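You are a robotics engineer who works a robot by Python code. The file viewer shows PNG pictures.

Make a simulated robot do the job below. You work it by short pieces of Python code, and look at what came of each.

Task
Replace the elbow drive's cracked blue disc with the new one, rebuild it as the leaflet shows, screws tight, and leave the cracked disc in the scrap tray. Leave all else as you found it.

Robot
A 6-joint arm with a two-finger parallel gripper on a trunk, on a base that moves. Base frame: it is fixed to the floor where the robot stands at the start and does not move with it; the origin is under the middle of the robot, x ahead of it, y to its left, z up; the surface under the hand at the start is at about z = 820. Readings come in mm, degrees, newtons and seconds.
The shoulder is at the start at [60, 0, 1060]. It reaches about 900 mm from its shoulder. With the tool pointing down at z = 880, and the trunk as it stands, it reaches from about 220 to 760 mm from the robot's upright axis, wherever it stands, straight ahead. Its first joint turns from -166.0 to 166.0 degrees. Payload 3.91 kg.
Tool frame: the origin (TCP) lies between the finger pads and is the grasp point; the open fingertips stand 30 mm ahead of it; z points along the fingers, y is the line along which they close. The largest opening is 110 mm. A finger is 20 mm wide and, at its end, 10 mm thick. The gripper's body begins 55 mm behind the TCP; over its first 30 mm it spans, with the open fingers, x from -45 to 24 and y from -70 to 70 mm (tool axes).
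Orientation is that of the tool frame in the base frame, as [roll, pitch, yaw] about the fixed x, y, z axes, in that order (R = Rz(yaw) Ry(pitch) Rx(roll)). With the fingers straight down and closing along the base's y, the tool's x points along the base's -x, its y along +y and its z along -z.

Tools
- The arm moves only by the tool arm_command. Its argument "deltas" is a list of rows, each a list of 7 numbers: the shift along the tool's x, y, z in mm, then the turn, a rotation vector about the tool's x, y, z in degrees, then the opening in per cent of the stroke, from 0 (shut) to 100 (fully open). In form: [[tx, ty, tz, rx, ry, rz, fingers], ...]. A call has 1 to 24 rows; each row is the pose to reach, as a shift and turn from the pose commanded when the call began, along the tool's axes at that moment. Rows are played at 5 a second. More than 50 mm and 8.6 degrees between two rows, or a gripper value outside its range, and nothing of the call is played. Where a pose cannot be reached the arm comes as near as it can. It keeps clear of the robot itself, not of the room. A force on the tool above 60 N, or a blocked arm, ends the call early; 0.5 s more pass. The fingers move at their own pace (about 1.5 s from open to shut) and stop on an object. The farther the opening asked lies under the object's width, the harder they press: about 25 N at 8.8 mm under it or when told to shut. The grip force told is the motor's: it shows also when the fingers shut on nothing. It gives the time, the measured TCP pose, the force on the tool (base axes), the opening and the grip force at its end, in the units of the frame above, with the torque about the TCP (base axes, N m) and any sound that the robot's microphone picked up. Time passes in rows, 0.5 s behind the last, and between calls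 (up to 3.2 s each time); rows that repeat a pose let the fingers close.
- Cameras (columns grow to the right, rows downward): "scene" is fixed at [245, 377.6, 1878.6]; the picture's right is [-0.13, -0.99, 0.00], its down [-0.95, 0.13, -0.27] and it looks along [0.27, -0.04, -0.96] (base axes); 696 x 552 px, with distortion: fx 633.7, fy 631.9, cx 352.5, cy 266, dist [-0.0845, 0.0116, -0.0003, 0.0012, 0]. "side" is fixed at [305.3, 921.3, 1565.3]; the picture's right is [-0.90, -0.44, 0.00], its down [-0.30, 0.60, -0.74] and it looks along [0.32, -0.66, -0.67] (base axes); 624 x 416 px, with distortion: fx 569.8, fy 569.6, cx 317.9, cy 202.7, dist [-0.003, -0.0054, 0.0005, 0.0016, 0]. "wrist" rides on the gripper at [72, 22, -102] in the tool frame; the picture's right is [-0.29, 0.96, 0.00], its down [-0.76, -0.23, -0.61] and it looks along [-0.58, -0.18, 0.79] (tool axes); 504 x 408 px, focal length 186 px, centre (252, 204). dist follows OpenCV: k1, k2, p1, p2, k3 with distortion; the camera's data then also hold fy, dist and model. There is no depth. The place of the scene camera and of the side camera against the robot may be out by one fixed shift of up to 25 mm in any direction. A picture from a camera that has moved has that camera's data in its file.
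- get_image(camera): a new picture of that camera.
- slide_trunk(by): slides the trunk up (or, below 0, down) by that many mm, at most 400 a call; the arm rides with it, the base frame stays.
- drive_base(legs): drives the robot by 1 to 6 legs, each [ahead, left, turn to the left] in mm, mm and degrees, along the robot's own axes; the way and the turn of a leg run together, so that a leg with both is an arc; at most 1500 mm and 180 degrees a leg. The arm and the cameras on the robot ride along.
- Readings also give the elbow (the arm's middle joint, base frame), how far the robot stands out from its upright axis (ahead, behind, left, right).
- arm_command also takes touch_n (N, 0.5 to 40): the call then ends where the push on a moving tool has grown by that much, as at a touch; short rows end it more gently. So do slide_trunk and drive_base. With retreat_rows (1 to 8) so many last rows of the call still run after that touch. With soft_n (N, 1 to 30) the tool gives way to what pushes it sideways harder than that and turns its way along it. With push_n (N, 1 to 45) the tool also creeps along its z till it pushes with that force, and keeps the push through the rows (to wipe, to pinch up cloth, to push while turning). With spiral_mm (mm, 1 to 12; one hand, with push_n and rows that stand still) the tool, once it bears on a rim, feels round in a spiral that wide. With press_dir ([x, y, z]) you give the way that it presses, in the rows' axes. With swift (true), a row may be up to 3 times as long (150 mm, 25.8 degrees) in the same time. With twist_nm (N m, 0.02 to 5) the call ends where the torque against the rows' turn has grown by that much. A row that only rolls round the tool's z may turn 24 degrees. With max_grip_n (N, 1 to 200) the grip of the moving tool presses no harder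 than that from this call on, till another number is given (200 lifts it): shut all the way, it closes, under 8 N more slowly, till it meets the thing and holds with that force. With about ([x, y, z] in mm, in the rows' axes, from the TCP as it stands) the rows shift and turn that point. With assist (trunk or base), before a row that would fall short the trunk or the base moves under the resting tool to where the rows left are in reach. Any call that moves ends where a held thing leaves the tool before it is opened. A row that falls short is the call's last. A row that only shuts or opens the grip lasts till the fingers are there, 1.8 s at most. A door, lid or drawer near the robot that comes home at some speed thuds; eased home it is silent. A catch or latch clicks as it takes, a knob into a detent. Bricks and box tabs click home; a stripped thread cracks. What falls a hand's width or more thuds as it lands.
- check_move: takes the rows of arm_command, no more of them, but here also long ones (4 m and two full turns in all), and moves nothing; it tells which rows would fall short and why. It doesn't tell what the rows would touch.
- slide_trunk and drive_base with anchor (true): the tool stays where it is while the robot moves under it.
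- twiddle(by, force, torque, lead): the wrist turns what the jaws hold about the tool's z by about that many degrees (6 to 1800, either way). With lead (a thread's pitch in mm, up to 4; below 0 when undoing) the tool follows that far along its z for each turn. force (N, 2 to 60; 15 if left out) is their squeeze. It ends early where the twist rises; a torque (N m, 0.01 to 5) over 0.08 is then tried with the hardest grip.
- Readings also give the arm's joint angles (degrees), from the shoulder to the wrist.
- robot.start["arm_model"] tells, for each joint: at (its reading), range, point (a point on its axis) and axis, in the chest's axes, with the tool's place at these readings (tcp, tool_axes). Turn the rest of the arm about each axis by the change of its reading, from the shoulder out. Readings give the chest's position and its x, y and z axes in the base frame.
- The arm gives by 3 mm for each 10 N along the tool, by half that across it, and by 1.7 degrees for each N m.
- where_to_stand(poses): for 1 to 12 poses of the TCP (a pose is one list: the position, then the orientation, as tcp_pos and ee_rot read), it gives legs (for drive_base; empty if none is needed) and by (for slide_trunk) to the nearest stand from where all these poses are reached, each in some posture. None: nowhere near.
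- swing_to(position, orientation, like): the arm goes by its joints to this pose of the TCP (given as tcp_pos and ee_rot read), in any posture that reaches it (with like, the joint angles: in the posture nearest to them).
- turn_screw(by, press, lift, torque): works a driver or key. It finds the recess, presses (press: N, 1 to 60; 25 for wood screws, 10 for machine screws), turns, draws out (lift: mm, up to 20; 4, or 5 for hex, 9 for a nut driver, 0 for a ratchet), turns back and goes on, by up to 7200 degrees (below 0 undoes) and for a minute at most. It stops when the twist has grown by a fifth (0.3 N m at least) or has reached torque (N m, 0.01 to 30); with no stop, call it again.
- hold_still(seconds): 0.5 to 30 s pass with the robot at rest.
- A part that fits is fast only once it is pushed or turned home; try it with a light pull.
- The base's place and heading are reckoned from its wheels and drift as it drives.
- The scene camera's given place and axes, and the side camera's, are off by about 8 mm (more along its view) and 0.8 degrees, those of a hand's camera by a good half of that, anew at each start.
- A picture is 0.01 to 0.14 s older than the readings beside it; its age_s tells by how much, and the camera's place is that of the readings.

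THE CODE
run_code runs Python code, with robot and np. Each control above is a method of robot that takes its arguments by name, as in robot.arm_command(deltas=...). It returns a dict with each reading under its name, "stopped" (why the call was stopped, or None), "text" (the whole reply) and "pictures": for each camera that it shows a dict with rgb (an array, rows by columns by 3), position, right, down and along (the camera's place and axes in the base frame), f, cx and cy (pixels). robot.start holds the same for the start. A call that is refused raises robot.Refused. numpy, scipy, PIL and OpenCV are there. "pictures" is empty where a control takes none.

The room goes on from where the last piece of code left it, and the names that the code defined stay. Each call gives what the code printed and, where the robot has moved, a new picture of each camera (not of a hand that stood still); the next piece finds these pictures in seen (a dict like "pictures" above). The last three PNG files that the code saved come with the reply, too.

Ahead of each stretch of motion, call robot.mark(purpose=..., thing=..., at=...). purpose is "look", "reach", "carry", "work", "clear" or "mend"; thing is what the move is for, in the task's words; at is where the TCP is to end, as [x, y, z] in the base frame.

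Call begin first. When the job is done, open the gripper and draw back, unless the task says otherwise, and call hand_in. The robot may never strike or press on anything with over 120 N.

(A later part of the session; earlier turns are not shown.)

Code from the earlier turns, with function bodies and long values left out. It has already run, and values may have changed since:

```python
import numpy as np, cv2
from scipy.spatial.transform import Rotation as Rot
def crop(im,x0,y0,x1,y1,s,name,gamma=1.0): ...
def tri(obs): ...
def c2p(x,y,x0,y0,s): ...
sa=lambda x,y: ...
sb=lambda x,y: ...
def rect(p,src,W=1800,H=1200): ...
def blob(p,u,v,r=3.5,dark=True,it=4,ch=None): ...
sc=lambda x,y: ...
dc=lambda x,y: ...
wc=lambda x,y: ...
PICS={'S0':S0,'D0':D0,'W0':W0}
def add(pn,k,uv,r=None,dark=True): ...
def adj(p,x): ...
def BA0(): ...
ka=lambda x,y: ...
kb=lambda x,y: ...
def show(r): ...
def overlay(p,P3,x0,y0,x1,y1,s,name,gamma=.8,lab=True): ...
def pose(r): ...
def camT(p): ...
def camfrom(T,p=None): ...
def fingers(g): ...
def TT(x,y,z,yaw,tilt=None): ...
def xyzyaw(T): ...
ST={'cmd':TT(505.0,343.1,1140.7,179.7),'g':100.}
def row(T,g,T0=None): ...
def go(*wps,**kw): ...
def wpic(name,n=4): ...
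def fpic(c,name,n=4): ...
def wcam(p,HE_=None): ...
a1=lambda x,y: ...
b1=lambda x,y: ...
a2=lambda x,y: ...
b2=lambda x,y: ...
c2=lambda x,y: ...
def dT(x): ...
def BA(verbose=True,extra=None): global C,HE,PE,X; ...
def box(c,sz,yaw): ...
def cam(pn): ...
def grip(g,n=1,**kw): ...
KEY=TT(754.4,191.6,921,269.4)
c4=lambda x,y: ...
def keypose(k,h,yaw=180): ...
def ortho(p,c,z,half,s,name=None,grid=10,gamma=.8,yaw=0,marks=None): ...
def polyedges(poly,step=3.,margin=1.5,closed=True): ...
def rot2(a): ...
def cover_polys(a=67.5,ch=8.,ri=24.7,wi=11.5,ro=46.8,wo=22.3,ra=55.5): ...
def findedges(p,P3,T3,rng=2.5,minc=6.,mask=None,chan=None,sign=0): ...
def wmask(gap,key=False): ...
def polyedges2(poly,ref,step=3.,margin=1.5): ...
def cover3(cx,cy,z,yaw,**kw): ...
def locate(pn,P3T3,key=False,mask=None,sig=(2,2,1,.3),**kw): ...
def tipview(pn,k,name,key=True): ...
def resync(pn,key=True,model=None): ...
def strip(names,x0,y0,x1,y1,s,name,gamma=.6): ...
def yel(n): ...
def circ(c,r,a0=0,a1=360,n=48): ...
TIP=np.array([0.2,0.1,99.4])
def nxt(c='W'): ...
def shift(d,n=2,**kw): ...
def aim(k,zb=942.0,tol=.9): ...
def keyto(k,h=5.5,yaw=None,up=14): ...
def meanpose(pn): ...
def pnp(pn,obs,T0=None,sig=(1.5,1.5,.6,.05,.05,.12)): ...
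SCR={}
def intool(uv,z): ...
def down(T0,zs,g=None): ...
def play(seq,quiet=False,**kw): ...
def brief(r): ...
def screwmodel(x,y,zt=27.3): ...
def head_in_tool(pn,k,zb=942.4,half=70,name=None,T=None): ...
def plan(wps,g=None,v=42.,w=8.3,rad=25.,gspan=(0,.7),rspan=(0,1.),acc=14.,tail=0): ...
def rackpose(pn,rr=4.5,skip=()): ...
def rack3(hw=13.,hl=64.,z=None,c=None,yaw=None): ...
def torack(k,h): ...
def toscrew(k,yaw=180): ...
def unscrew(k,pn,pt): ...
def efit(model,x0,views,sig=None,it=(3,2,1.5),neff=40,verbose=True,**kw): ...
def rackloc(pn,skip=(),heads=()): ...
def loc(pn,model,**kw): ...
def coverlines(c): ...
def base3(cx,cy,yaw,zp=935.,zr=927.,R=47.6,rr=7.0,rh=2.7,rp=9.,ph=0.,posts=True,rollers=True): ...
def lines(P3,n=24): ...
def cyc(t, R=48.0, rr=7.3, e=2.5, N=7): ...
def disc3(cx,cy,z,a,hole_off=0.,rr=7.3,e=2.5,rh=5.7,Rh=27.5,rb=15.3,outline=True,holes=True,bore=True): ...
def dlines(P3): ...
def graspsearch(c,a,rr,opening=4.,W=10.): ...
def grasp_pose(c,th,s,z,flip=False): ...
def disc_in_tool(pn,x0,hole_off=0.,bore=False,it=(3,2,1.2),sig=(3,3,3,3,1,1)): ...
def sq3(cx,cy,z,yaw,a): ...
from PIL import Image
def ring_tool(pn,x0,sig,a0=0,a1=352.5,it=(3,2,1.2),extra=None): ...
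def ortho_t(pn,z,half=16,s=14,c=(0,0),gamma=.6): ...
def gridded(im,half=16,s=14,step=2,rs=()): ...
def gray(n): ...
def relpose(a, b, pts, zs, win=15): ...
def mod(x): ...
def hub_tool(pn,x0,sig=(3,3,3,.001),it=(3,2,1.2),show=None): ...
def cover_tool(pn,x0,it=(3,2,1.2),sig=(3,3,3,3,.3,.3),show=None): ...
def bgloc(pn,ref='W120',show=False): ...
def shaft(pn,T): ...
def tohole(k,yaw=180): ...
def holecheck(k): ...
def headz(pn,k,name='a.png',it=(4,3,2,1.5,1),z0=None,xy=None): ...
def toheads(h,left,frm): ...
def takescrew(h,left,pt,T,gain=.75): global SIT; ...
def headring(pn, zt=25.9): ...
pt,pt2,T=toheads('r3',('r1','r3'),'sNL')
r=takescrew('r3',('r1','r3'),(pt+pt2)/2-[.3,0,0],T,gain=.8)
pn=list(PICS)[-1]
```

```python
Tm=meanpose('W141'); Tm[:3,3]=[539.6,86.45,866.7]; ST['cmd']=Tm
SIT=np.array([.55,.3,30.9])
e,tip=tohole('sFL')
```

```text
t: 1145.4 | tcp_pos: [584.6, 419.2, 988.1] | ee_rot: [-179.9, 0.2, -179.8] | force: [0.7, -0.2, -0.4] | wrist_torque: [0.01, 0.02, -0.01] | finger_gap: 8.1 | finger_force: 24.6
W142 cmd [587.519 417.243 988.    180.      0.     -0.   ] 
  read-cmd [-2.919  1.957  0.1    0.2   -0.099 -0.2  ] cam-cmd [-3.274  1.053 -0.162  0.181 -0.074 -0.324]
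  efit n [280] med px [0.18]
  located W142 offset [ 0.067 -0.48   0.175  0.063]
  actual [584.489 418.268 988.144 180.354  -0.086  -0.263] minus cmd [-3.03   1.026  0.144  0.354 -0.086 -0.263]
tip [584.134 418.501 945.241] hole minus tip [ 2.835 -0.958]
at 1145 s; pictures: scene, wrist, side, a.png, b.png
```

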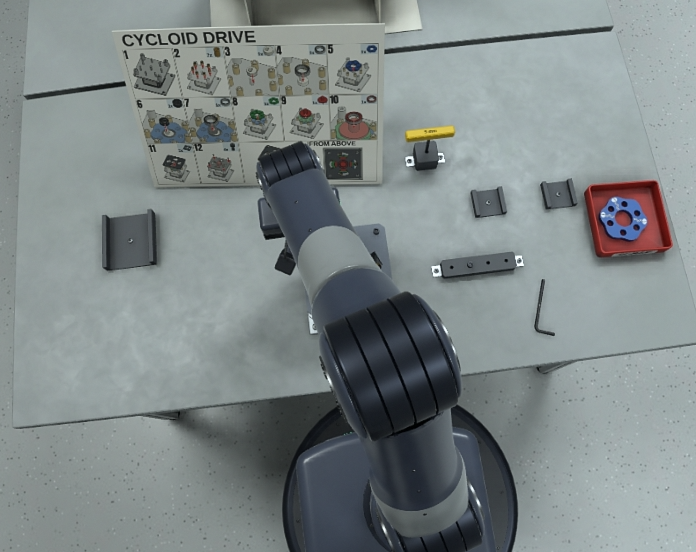

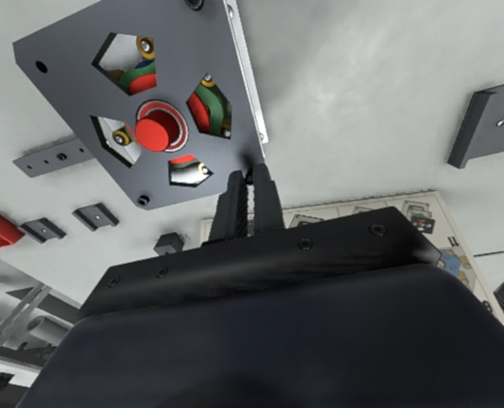

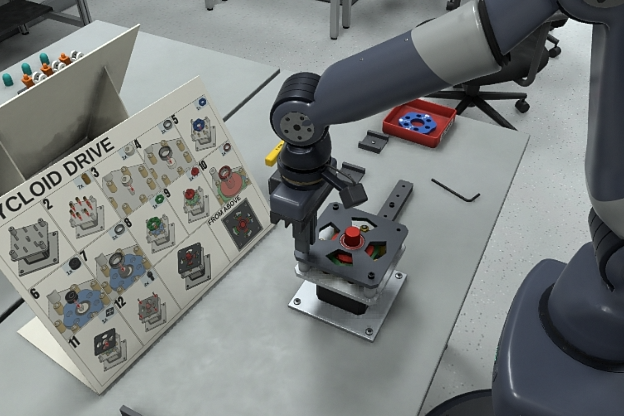

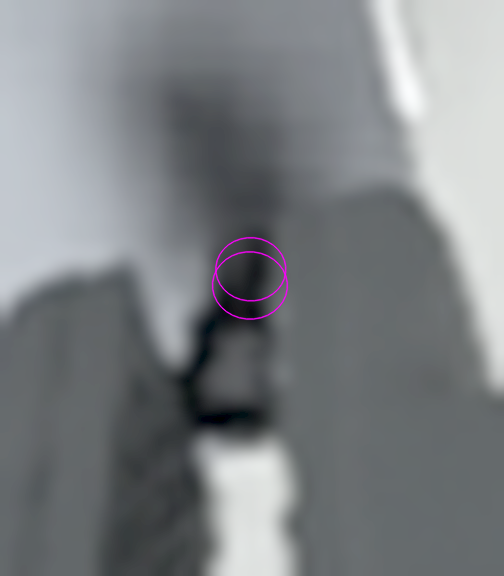

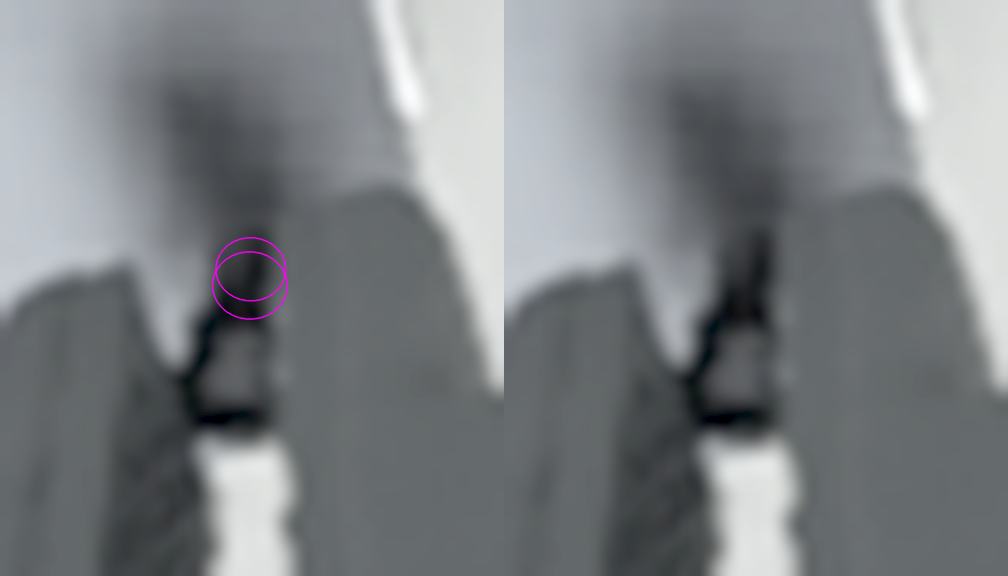

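```python
T=ST['cmd'].copy(); T[0,3]+=2.15; T[1,3]-=.65
r=play(down(T,[987.2,986.4]),quiet=True)
e,tip=holecheck('sFL')
if abs(e[0])<.55 and abs(e[1]+.3)<.55:
    r=play(down(ST['cmd'],[985.8,985.1,984.3,983.2,982,980.7,979.5,978.3,977.2,976,975]),touch_n=3)
    e,tip=holecheck('sFL')
```

```text
W143 cmd [589.669 416.593 986.4   180.      0.     -0.   ] 
  read-cmd [-0.869  1.407 -0.8    0.2   -0.099 -0.2  ] cam-cmd [-2.367  1.125 -0.048  0.272 -0.07  -0.337]
  efit n [276] med px [0.16]
  located W143 offset [-1.169 -0.353  1.044  0.032]
  actual [586.882 417.506 987.02  180.368  -0.084  -0.269] minus cmd [-2.787  0.913  0.62   0.368 -0.084 -0.269]
tip [586.531 417.74  944.118] hole minus tip [ 0.438 -0.197]
t: 1148.5 | tcp_pos: [588.2, 418.5, 978.8] | ee_rot: [-179.9, 0.3, -179.8] | force: [1.2, 0.8, -0.9] | wrist_torque: [0.06, -0.03, 0.03] | finger_gap: 8.1 | finger_force: 25.5 | stopped in row 10: the force on the tool changed by as much as was asked; the commanded pose now lies on the row's line, as far along as the tool got
W144 cmd [589.669 416.593 978.8   180.      0.     -0.   ] 
  read-cmd [-1.469  1.907  0.     0.2   -0.099 -0.3  ] cam-cmd [-2.334  0.764 -0.583  0.13  -0.004 -0.329]
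  efit n [260] med px [0.13]
  located W144 offset [-1.03  -0.378 -0.412  0.17 ]
  actual [586.738 417.55  978.096 180.435  -0.05   -0.315] minus cmd [-2.931  0.958 -0.704  0.435 -0.05  -0.315]
tip [586.421 417.809 935.194] hole minus tip [ 0.547 -0.266]
at 1149 s; pictures: scene, wrist, side, a.png, b.png
```

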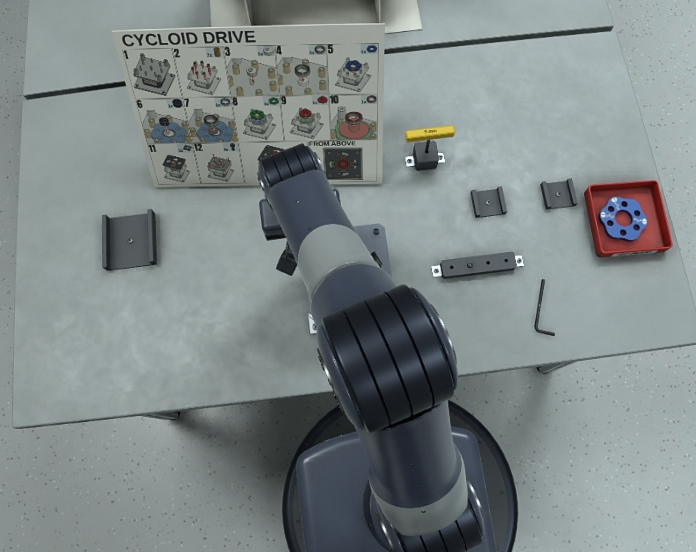

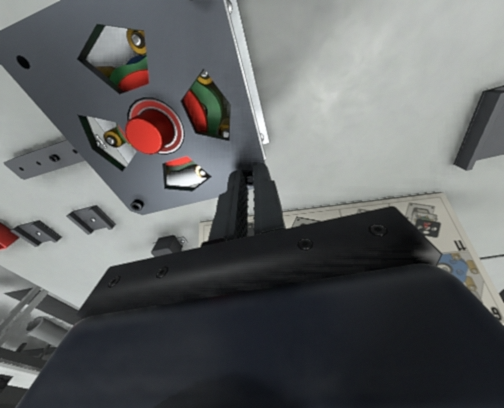

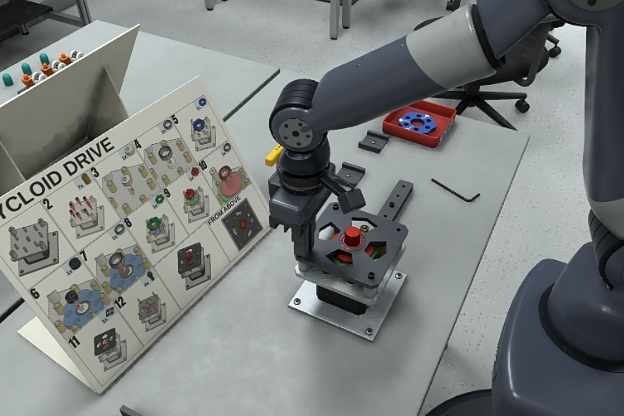

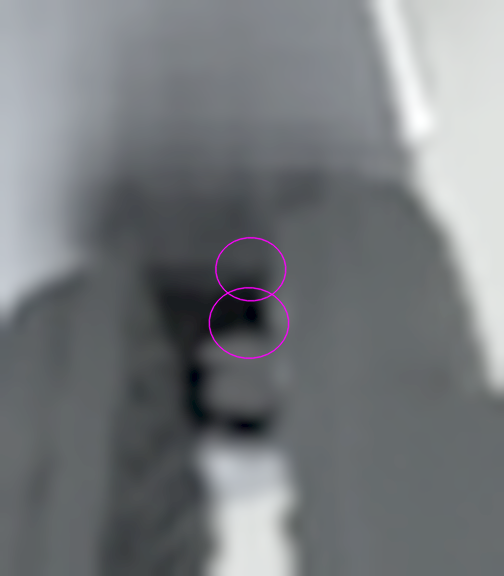

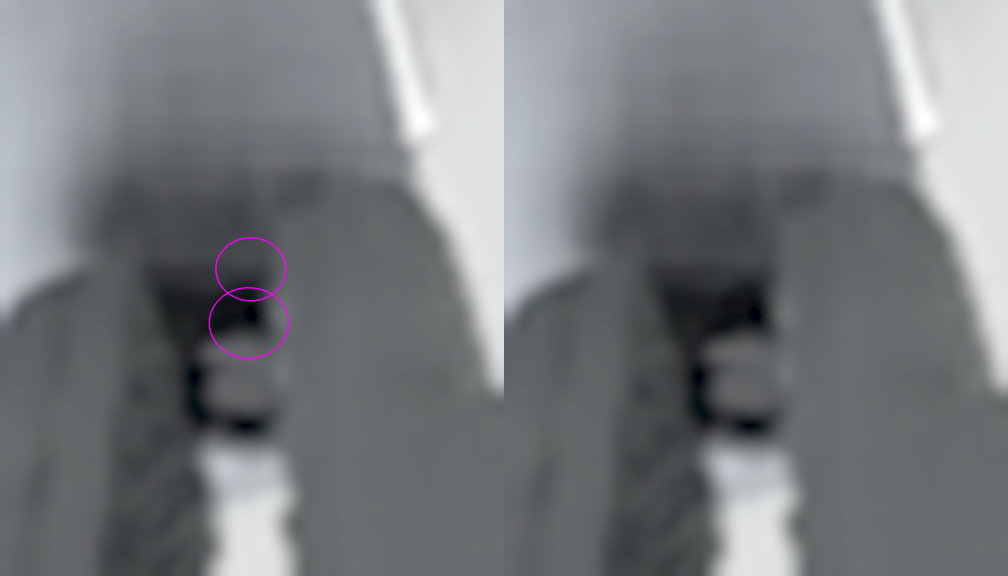

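```python
robot.mark(purpose='work',thing='screw the cover screw in',at=[*SCR['sFL'],974])
r=robot.twiddle(by=1500,force=20,lead=.85); brief(r)
ST['cmd']=pose(r); pn=nxt(); p=wpic(pn,8)
zb,T=headz(pn,'sFL')
```

```text
t: 1210.0 | tcp_pos: [586.4, 420.2, 977.3] | ee_rot: [179.8, 0.7, 49.1] | force: [0.7, -0.1, 0.4] | mean force: [-0.28, 0.28, -0.27] | wrist_torque: [0.01, 0.02, -0.01] | finger_gap: 16.1 | finger_force: 0.1 | fingers rolled: 1210.0 | strokes: 8
W145 cmd [586.4   420.2   977.3    49.1    -0.66    0.307] 
  read-cmd [0. 0. 0. 0. 0. 0.] cam-cmd [ 0.846 -1.232 -0.418 -0.09  -0.081  0.101]
  efit n [44] med px [0.16]
  located W145 offset [-3.064 -2.672 -0.438  0.102]
  actual [583.759 416.912 976.653  49.257  -0.702   0.355] minus cmd [-2.641 -3.288 -0.647  0.157 -0.042  0.048]
sFL head underside z 948.5 in tool [ 2.948  1.927 28.122]
at 1210 s; pictures: scene, wrist, side, a.png
```

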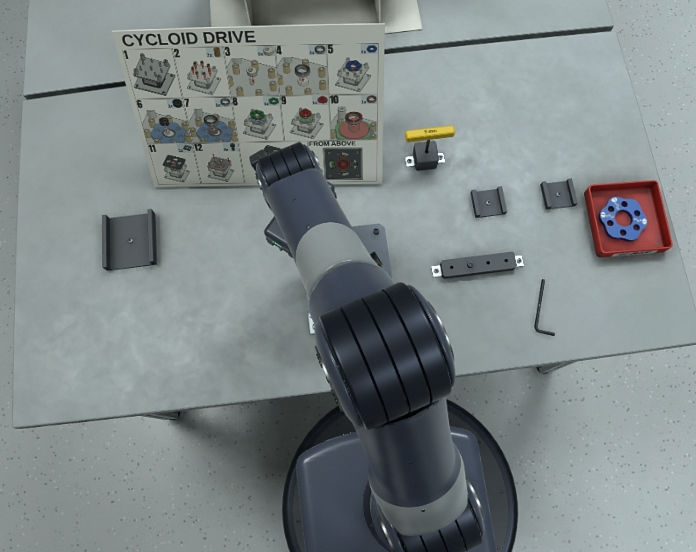

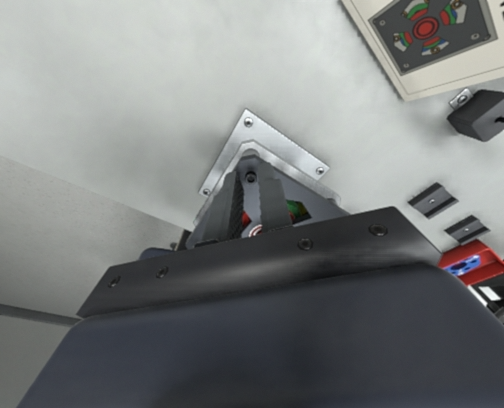

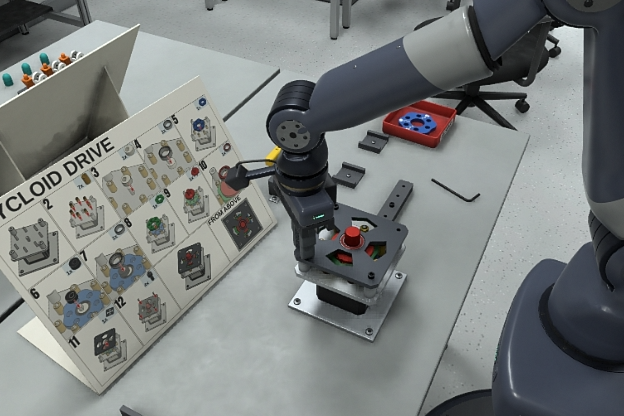

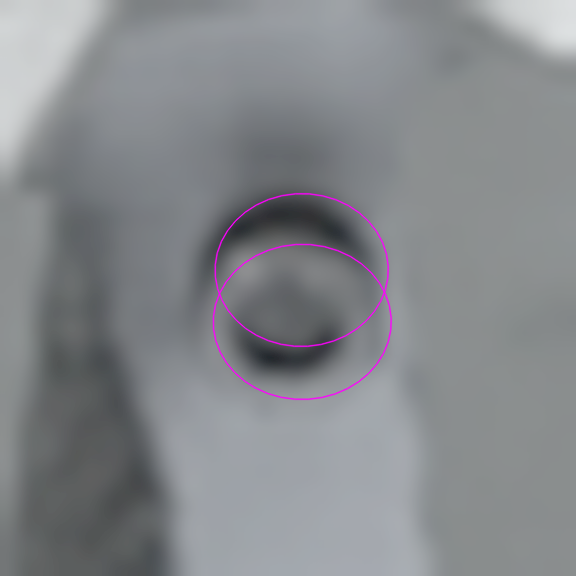

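```python
Tm=meanpose('W145'); Tm[:2,3]=(Tm[:2,3]+SCR['sFL'])/2; ST['cmd']=Tm
pt,pt2,T=toheads('r1',('r1',),'sFL')
s=fpic('side',nxt('D'),10); crop(s['rgb'],285,190,420,300,8,'d.png',gamma=.7)
```

```text
t: 1214.9 | tcp_pos: [539.4, 151.2, 875.4] | ee_rot: [179.8, -0.2, -179.9] | force: [-0.4, 0.6, -1.1] | wrist_torque: [0.0, 0.01, 0.02] | finger_gap: 20.9 | finger_force: 0.1
W146 cmd [539.216 151.029 875.    180.      0.     -0.   ] 
  read-cmd [0.184 0.171 0.4   0.1   0.2   0.2  ] cam-cmd [ 0.252 -0.136  0.158 -0.115  0.134 -0.007]
  efit n [146] med px [0.16]
  located W146 offset [ 0.819 -0.411 -0.333  0.154]
  efit n [21] med px [0.09]
W146 r1 head in tool [ 1.632  1.029 36.859] z used 874.85
rack hole in tool [ 0.968  0.683 39.329] [540.253 150.636 874.853 180.246   0.166   0.097]
at 1215 s; pictures: scene, wrist, side, a.png, d.png
```

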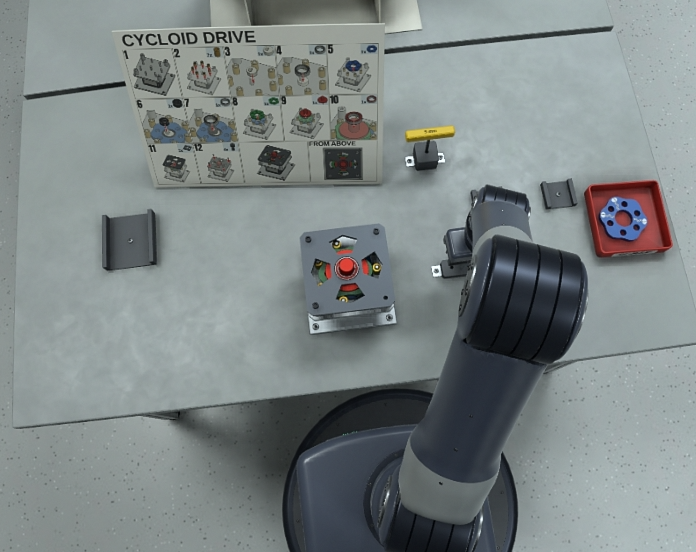

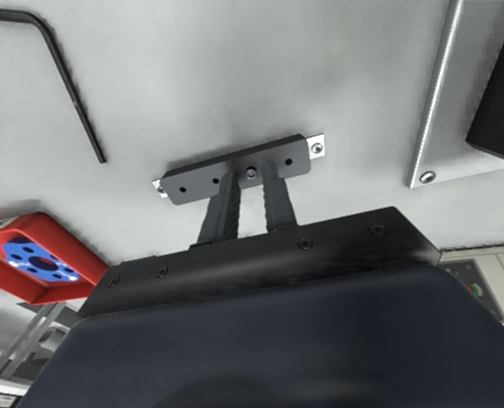

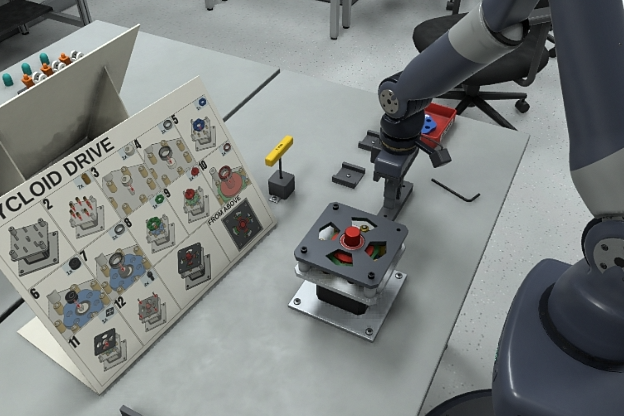

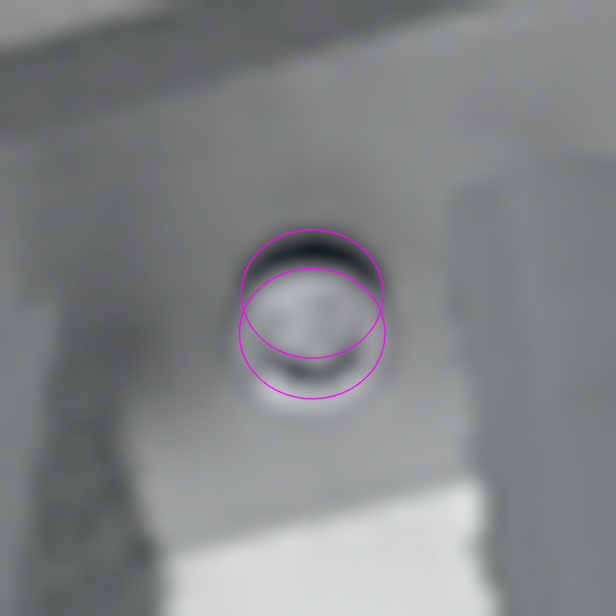

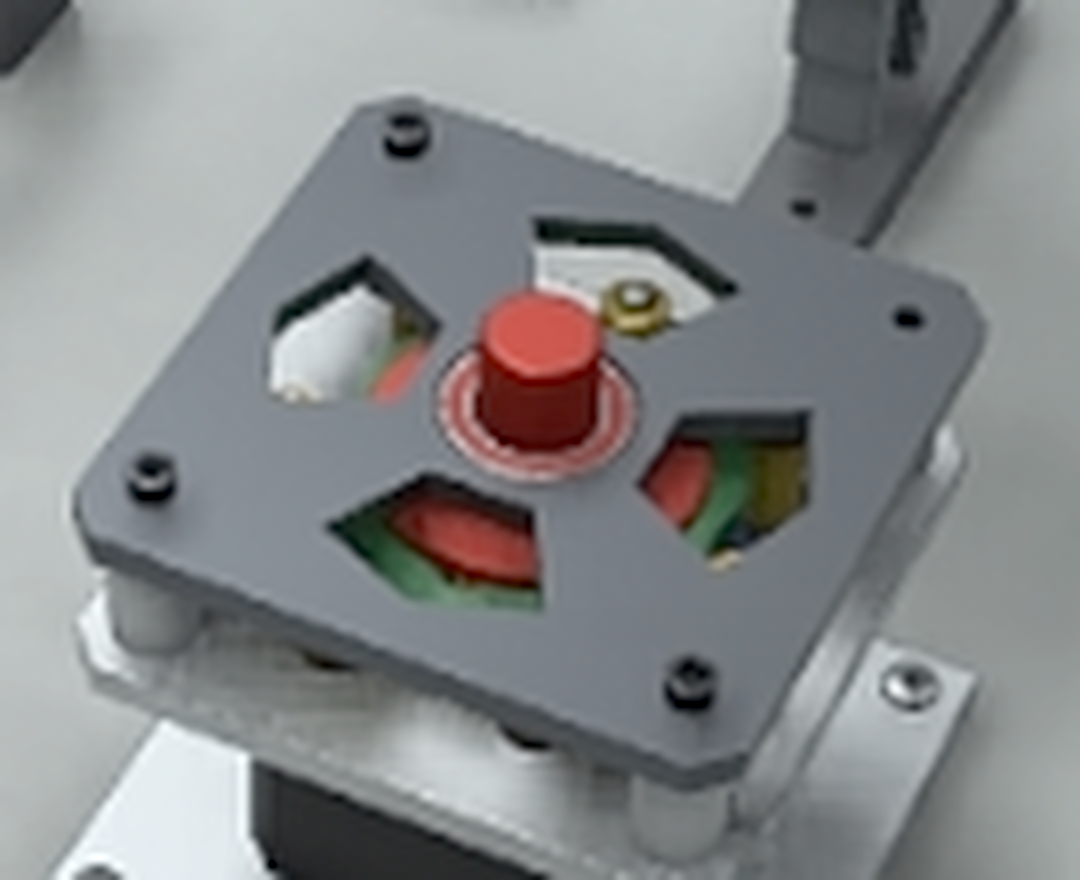

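```python
r=takescrew('r1',('r1',),(pt+pt2)/2-[.3,0,0],T,gain=.75)
pn=list(PICS)[-1]; hr=headring(pn); print(pn,hr)
Image.fromarray(np.hstack([gridded(ortho_t(n,25.9,half=12,s=14,gamma=.5),half=12,s=14,rs=[4.25]) for n in('W129','W136','W141',pn)])).save('w.png')
if 7.8<r['finger_gap']<9 and abs(hr-2.4)<1.2:
    SIT=np.array([hr-2.3,.3,30.9])
    e,tip=tohole('sNR')
```

```text
[538.9, 151.6, 864.8] [0.5, 0.8, 0.3]
t: 1216.5 | tcp_pos: [538.4, 151.6, 864.7] | ee_rot: [179.9, -0.3, 180.0] | force: [0.2, -1.3, 1.3] | mean force: [-0.2, -0.94, 1.15] | wrist_torque: [-0.06, -0.02, 0.01] | finger_gap: 8.4 | finger_force: 25.1
W148 cmd [538.541 151.521 866.647 180.      0.     -0.   ] 
  read-cmd [-0.141  0.079 -1.947  0.     0.1    0.3  ] cam-cmd [ 0.033 -1.192 -0.691 -0.096  0.028  0.106]
  efit n [125] med px [0.11]
  located W148 offset [ 1.382 -0.488 -0.183  0.159]
[539.869 150.476 865.584 180.211   0.063   0.203] SIT [ 0.544  0.921 30.06 ]
W148 2.4
t: 1219.6 | tcp_pos: [479.1, 310.8, 987.6] | ee_rot: [179.9, -0.3, -179.9] | force: [-0.2, -0.6, -0.8] | wrist_torque: [-0.01, -0.02, 0.01] | finger_gap: 8.4 | finger_force: 24.9
W149 cmd [477.715 311.669 988.    180.      0.     -0.   ] 
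  read-cmd [ 1.385 -0.869 -0.4    0.1    0.099  0.3  ] cam-cmd [-0.889  0.019 -0.463 -0.131  0.198  0.069]
  efit n [148] med px [0.1]
  located W149 offset [ 0.423 -0.234  0.973  0.008]
  actual [478.386 311.01  988.542 180.093   0.149   0.185] minus cmd [ 0.671 -0.659  0.542  0.093  0.149  0.185]
tip [478.147 311.422 945.643] hole minus tip [-0.532  0.548]
at 1220 s; pictures: scene, wrist, side, w.png, a.png, b.png
```

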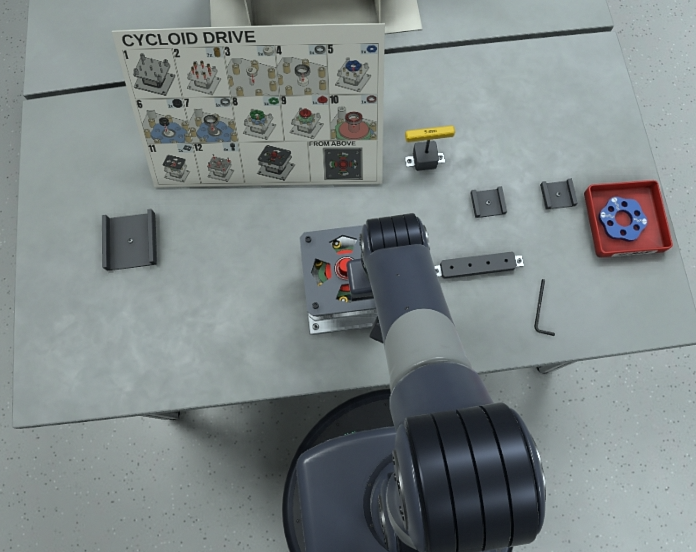

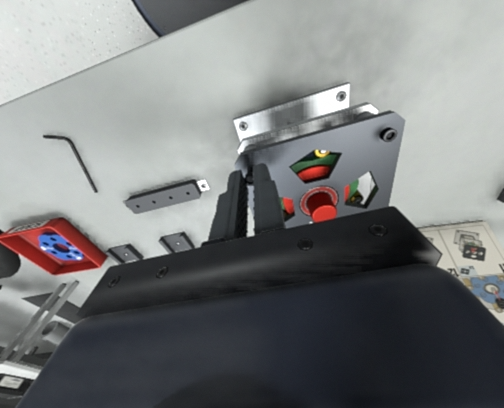

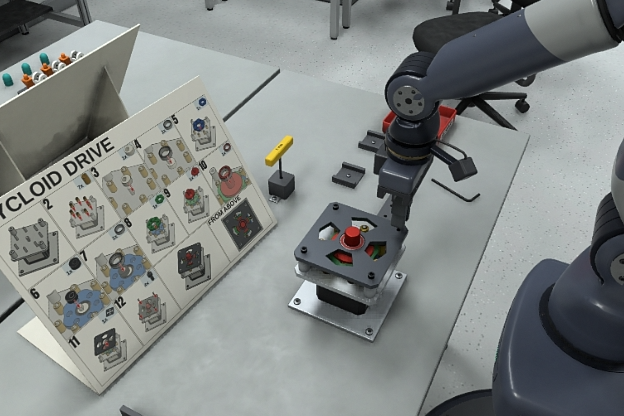

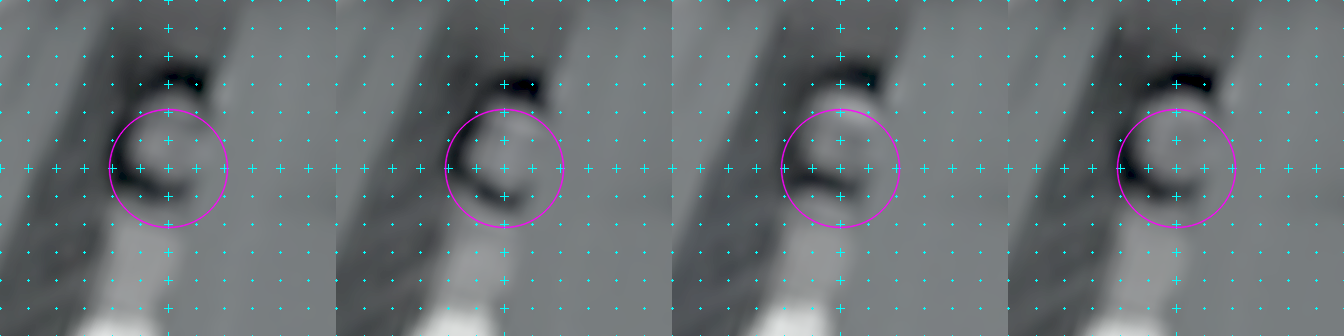

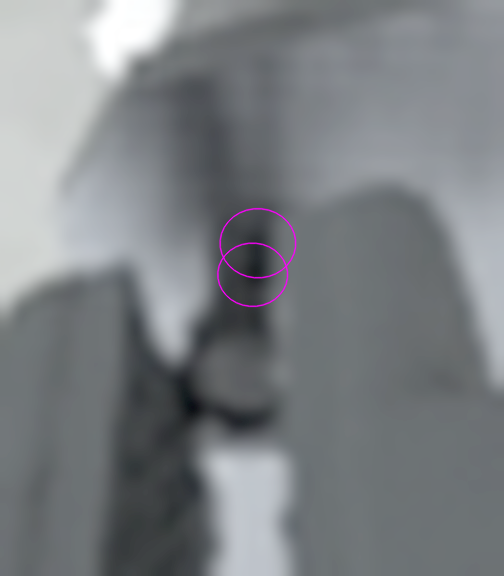

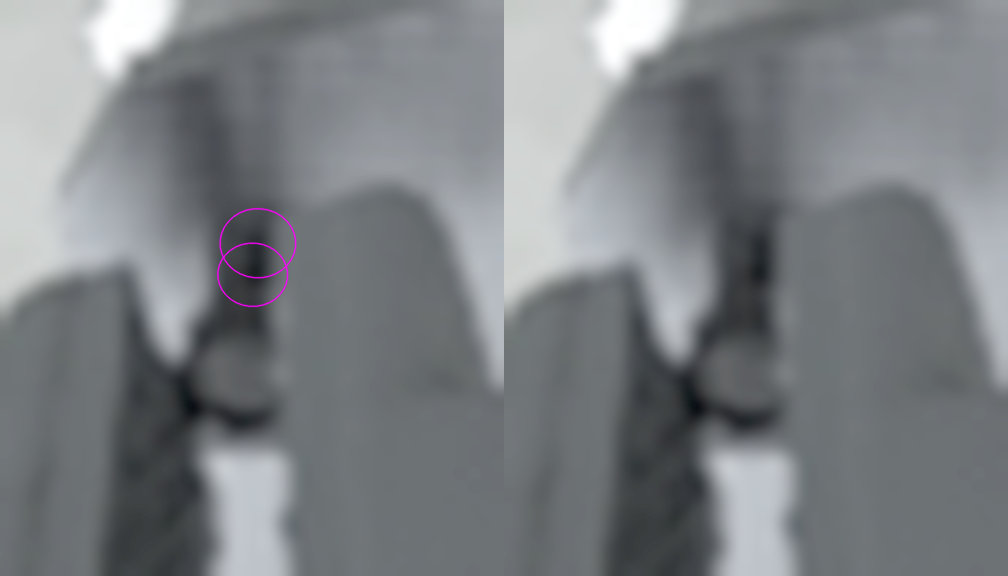

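```python
SIT=np.array([.5,.3,30.2])
T=ST['cmd'].copy(); T[0,3]-=.15; T[1,3]+=.55
r=play(down(T,[987.2,986.3,985.4,984.6,983.7,982.7,981.5,980.2,979,977.8,976.7,975.6,974.5]),touch_n=3)
e,tip=holecheck('sNR')
```

```text
t: 1222.4 | tcp_pos: [477.7, 312.2, 977.1] | ee_rot: [179.9, -0.3, 180.0] | force: [-1.0, -1.5, 0.8] | wrist_torque: [-0.05, 0.02, 0.0] | finger_gap: 8.4 | finger_force: 25.1 | stopped in row 11: the force on the tool changed by as much as was asked; the commanded pose now lies on the row's line, as far along as the tool got
W150 cmd [477.565 312.219 977.1   180.      0.     -0.   ] 
  read-cmd [ 0.135 -0.019  0.     0.     0.1    0.3  ] cam-cmd [ 0.718 -0.279  0.612 -0.153  0.019  0.145]
  efit n [138] med px [0.11]
  located W150 offset [ 0.574 -0.004  0.161  0.006]
  actual [478.566 312.066 977.567 180.029   0.059   0.222] minus cmd [ 1.001 -0.153  0.467  0.029  0.059  0.222]
tip [477.902 312.41  935.37 ] hole minus tip [-0.287 -0.44 ]
at 1222 s; pictures: scene, wrist, side, a.png, b.png
```

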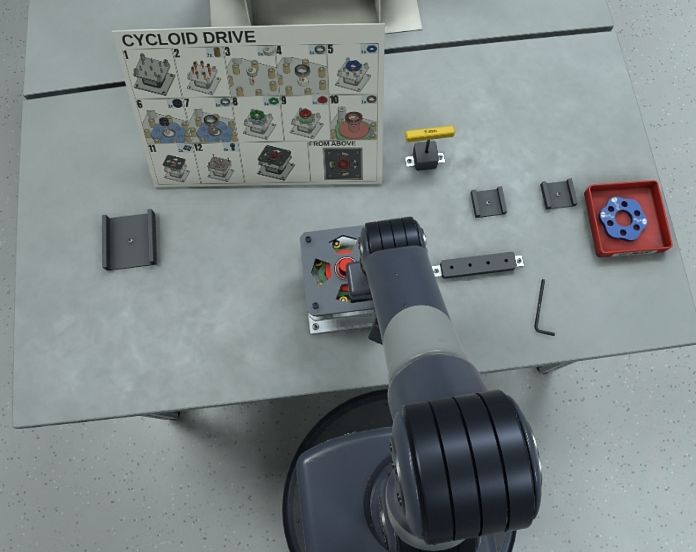

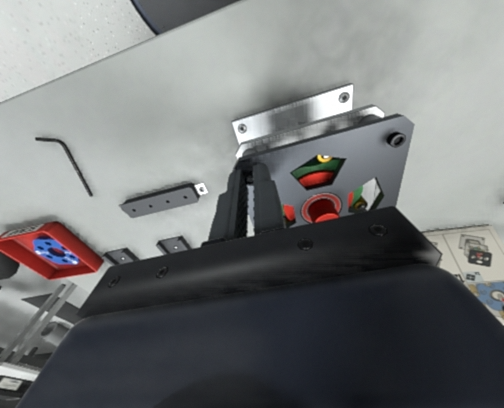

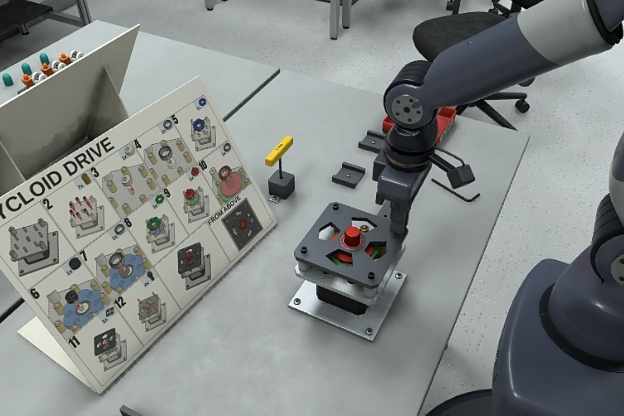

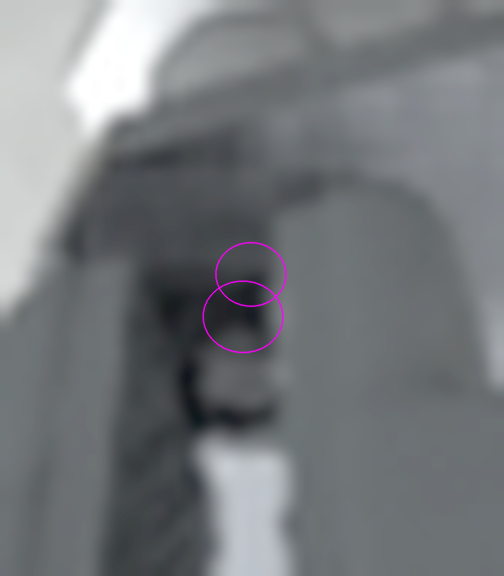

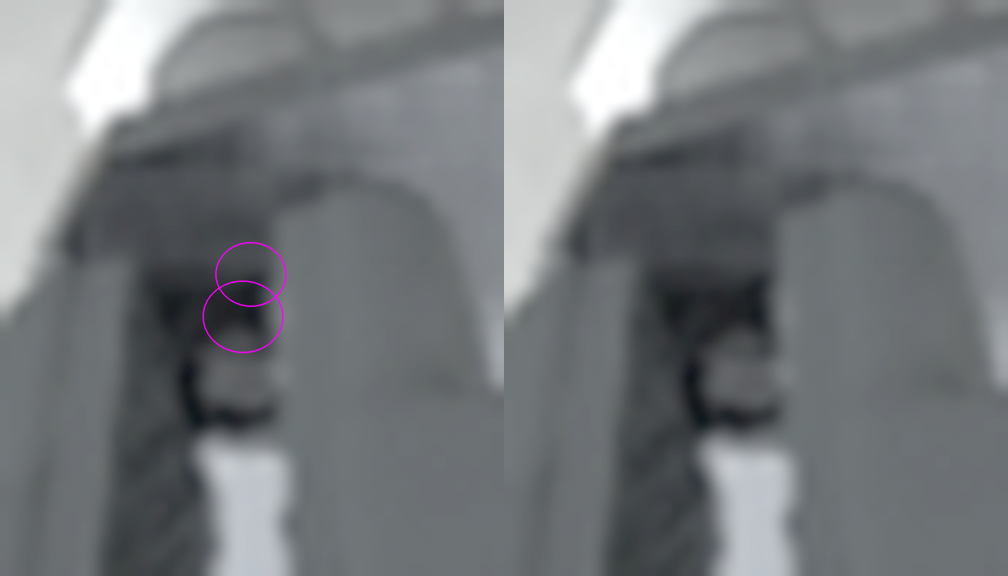

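```python
robot.mark(purpose='work',thing='screw the cover screw in',at=[*SCR['sNR'],974])
r=robot.twiddle(by=1500,force=20,lead=.85); brief(r)
ST['cmd']=pose(r); pn=nxt(); p=wpic(pn,8)
zb,T=headz(pn,'sNR')
print([(k,round(PICS[k].get('gap',-1),1),np.round(xyzyaw(PICS[k]['cmd'])[:4],1).tolist()) for k in PICS if k[0]=='W' and 'cmd' in PICS[k] and k[1:].isdigit() and int(k[1:])<21])
print(xyzyaw(KEY), TIP)
s=fpic('scene',nxt('S'),8); d=fpic('side',nxt('D'),8); print(list(PICS)[-2:])
```

```text
t: 1285.0 | tcp_pos: [477.2, 312.1, 974.5] | ee_rot: [-179.9, -0.2, 29.1] | force: [-0.6, 0.1, 0.3] | mean force: [-0.15, 0.31, -0.65] | wrist_torque: [0.03, 0.0, 0.02] | finger_gap: 15.4 | finger_force: 0.0 | fingers rolled: 1230.0 | strokes: 8
W151 cmd [477.2   312.1   974.5    29.1     0.185  -0.126] 
  read-cmd [0. 0. 0. 0. 0. 0.] cam-cmd [-0.516  0.362  0.249 -0.149  0.076  0.218]
  efit n [217] med px [0.13]
  located W151 offset [ 0.377 -0.104  0.492  0.088]
  actual [477.32  312.177 975.117  29.213   0.223  -0.016] minus cmd [0.12  0.077 0.617 0.113 0.038 0.11 ]
sNR head underside z 943.2 in tool [ 0.088  0.43  31.916]
[('W0', -1, [396.1, 37.2, 1140.8, 179.9]), ('W1', 109.8, [505.0, 343.1, 1140.7, 179.7]), ('W2', 50.2, [753.0, 191.0, 985.0, 269.7]), ('W3', 15.2, [754.4, 191.6, 921.0, 269.4]), ('W4', 15.2, [584.7, 310.4, 1064.0, 180.0]), ('W5', 15.2, [586.2, 312.1, 1049.0, 140.1]), ('W6', 15.2, [587.8, 417.0, 1052.3, 139.8]), ('W7', 15.2, [589.8, 419.5, 1050.1, 152.2]), ('W8', 15.2, [479.6, 418.4, 1052.3, 152.4]), ('W9', 15.2, [480.0, 420.2, 1049.0, 312.4]), ('W11', 15.2, [477.7, 311.9, 1052.3, 150.0]), ('W12', 15.2, [476.6, 311.7, 1052.3, 150.0]), ('W13', 15.2, [478.1, 312.1, 1049.7, 288.7]), ('W14', 15.2, [587.1, 417.6, 1052.8, 165.0]), ('W15', 15.2, [586.6, 417.9, 1048.1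, 207.4]), ('W16', 15.2, [754.2, 191.6, 968.0, 269.4]), ('W18', 15.2, [753.8, 191.7, 921.6, 269.4]), ('W19', 22.4, [584.7, 310.5, 986.0, 179.9]), ('W20', 8.7, [585.1, 310.1, 973.2, 180.3])]
[754.4 191.6 921.  269.4   0.    0. ] [ 0.2  0.1 99.4]
['S152', 'D153']
at 1285 s; pictures: scene, wrist, side, a.png
```

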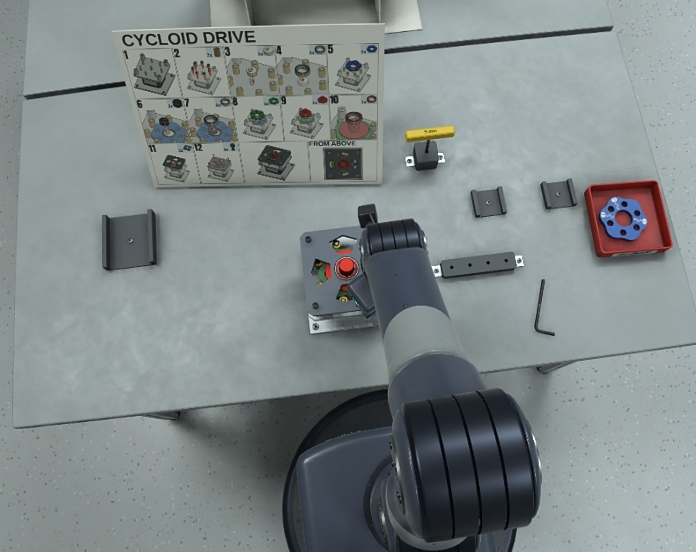

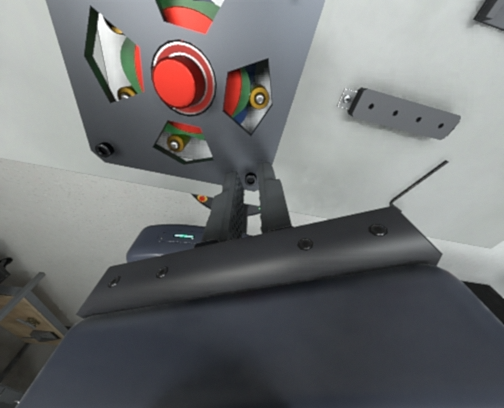

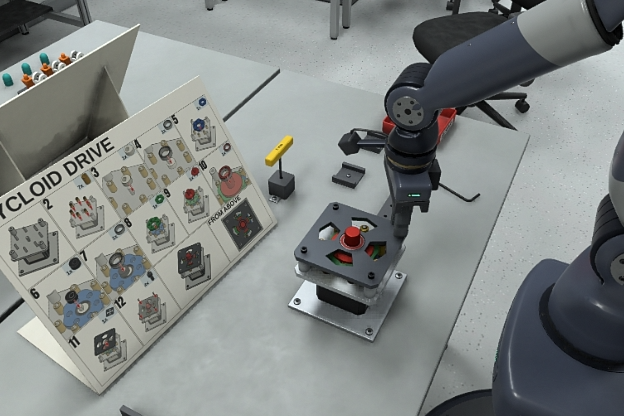

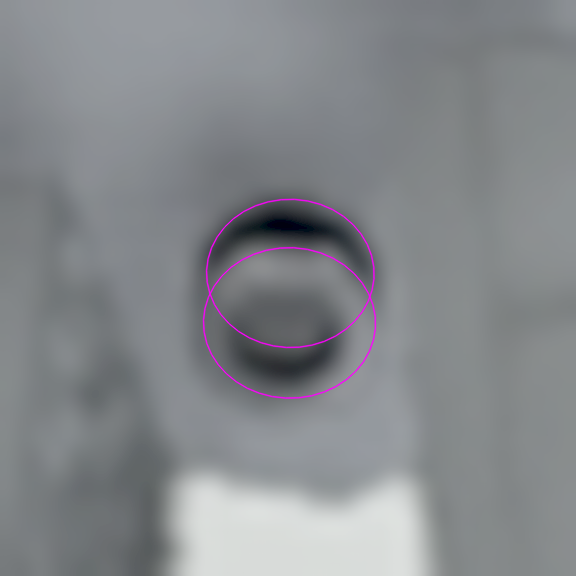

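```python
def plan_yaw(wps,dyaw,g=None,gspan=(0,.7),rad=22,n=None,tilt0=True):
    # like plan, with an explicit turn (may exceed 180 degrees), eased over all rows
    T0=ST['cmd']; Pn=[T0[:3,3]]+[T[:3,3] for T in wps]; pts=[Pn[0]]
    for i in range(1,len(Pn)-1):
        a,b,c=Pn[i-1:i+2]; la=np.linalg.norm(b-a); lc=np.linalg.norm(c-b); r_=min(rad,la*.5,lc*.5)
        p0=b+(a-b)/la*r_; p1=b+(c-b)/lc*r_
        for t in np.linspace(0,1,9): pts.append((1-t)**2*p0+2*t*(1-t)*b+t*t*p1)
    pts.append(Pn[-1]); pts=np.array(pts); s=np.r_[0,np.cumsum(np.linalg.norm(np.diff(pts,axis=0),axis=1))]; L=s[-1]
    n=n or int(np.ceil(abs(dyaw)/8.3))+2
    k=np.arange(1,n+1); st=np.minimum(np.minimum(k,n+.5-k)/3.,1); u=np.cumsum(st)/st.sum()
    rs=np.minimum(np.minimum(k,n+1-k)/2.,1); rs[0]=0.25; ur=np.cumsum(rs)/rs.sum()
    Rend=wps[-1][:3,:3]; Rz=lambda a:Rot.from_rotvec([0,0,np.radians(a)]).as_matrix()
    res=Rot.from_matrix(Rend@(Rz(dyaw)@T0[:3,:3]).T).as_rotvec(); g=ST['g'] if g is None else g; out=[]
    for ui,uri in zip(u,ur):
        T=np.eye(4); T[:3,3]=[np.interp(ui*L,s,pts[:,j]) for j in range(3)]
        T[:3,:3]=Rot.from_rotvec(res*uri).as_matrix()@Rz(dyaw*uri)@T0[:3,:3]
        out.append((T,ST['g']+(g-ST['g'])*np.clip((ui-gspan[0])/(gspan[1]-gspan[0]),0,1)))
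    return out
ST['cmd']=PICS['W151']['T'].copy(); ST['cmd'][2,3]-=.3; ST['g']=14.
c=ST['cmd']; robot.mark(purpose="reach", thing="T-handle hex key", at=[754.2,191.6,921])
seq=plan_yaw([TT(c[0,3],c[1,3],1008,0),TT(730,195,1008,0),TT(754.2,191.6,990,0),TT(754.2,191.6,966,269.4)],269.4-xyzyaw(c)[3],g=32,gspan=(.12,.6))
print(len(seq),max(np.linalg.norm(Rot.from_matrix(a[0][:3,:3].T@b[0][:3,:3]).as_rotvec(degrees=True)) for a,b in zip(seq,seq[1:])))
r=play(seq)
pn=nxt(); p=wpic(pn,8)
strip([pn,'W2','W18'],190,80,320,250,3,'w.png',gamma=.7)
```

```text
31 8.073497264334819
t: 1290.3 | tcp_pos: [714.8, 203.5, 1007.4] | ee_rot: [-179.8, -0.2, -142.9] | force: [-1.3, -0.3, -0.9] | wrist_torque: [0.01, 0.0, -0.01] | finger_gap: 35.6 | finger_force: 0.1
t: 1292.1 | tcp_pos: [755.0, 191.2, 966.5] | ee_rot: [-179.6, -0.1, -90.5] | force: [-0.1, 0.0, 0.0] | wrist_torque: [0.03, -0.03, -0.01] | finger_gap: 35.6 | finger_force: 0.1
W154 cmd [754.2 191.6 966.  269.4   0.    0. ] 
  read-cmd [ 0.8   -0.4    0.5    0.1   -0.103 -0.399] cam-cmd [ 0.786  0.126  0.522  0.013 -0.082 -0.308]
at 1292 s; pictures: scene, wrist, side, w.png
```

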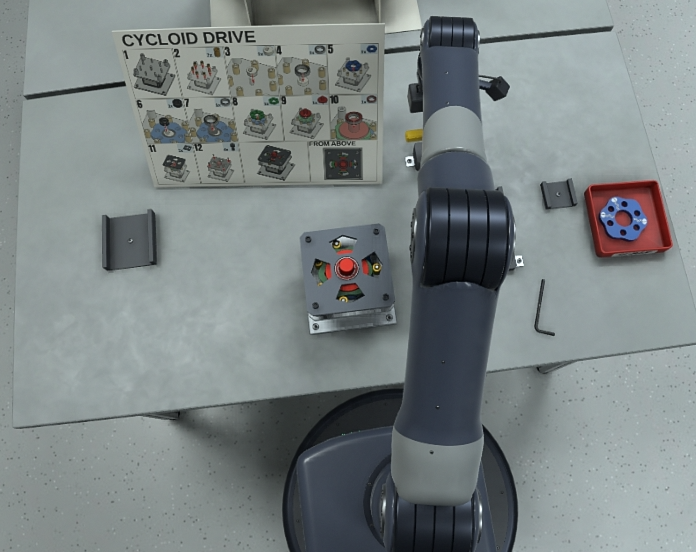

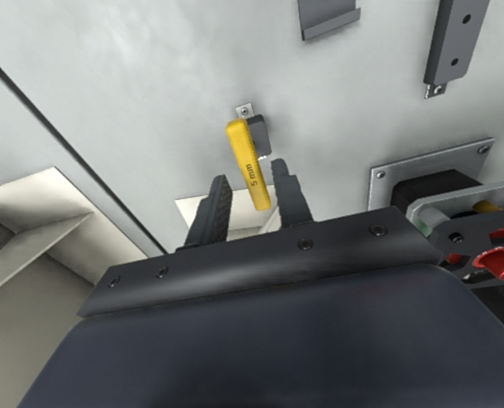

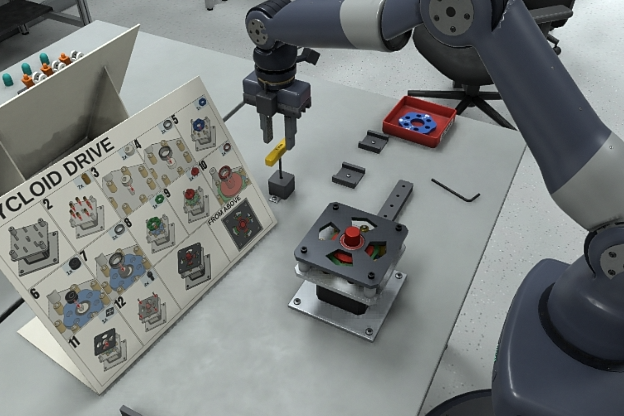

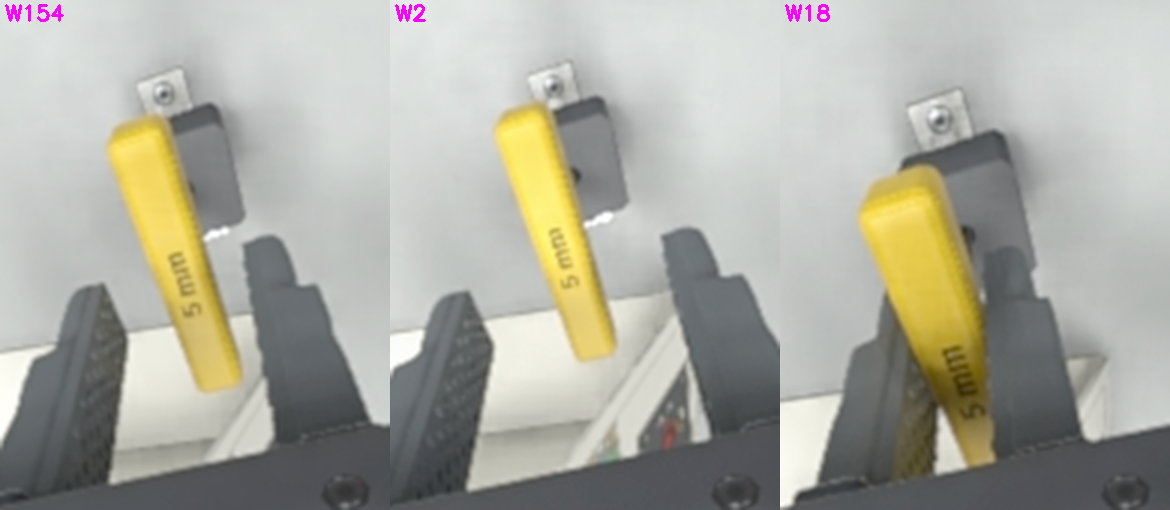

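```python
Image.fromarray(np.hstack([gridded(ortho_t(n,z,half=50,s=4.5,gamma=.8),half=50,s=4.5,step=10) for n,z in(('W154',37.5),('W2',56),('W3',-8))])).save('w.png')
def handle(pn,z):
    im=ortho_t(pn,z,half=50,s=10,gamma=1).astype(float); y=((im[...,0]+im[...,1])/2-im[...,2])/(im.sum(2)/3+10); m=y>.4
    xs=50-(np.arange(1000)+.5)/10; ys=-50+(np.arange(1000)+.5)/10
    rows=[(xs[i],ys[m[i]].min(),ys[m[i]].max()) for i in range(1000) if m[i].sum()>40]
    R_=np.array(rows); sel=R_[np.abs(R_[:,0])<30]; a=np.polyfit(sel[:,0],sel[:,1],1); b=np.polyfit(sel[:,0],sel[:,2],1)
    print(pn,'x range',R_[:,0].min().round(2),R_[:,0].max().round(2),'left edge',a[1].round(2),np.degrees(a[0]).round(2),'right',b[1].round(2),np.degrees(b[0]).round(2))
handle('W154',37.5); handle('W2',56); print(xyzyaw(meanpose('W2')),xyzyaw(meanpose('W3')),xyzyaw(meanpose('W18')),xyzyaw(meanpose('W154')))
```

```text
W154 x range -40.45 43.45 left edge -6.67 -0.83 right 8.94 0.49
W2 x range -40.25 43.15 left edge -10.34 0.08 right 5.67 1.71
[755.086 191.25  985.343 269.844   0.112   0.19 ] [754.412 191.836 921.97  269.377   0.001  -0.046] [755.912 192.524 921.419 269.367   0.16    0.095] [754.993 191.463 966.511 269.556  -0.092  -0.354]
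at 1292 s; pictures: w.png
```

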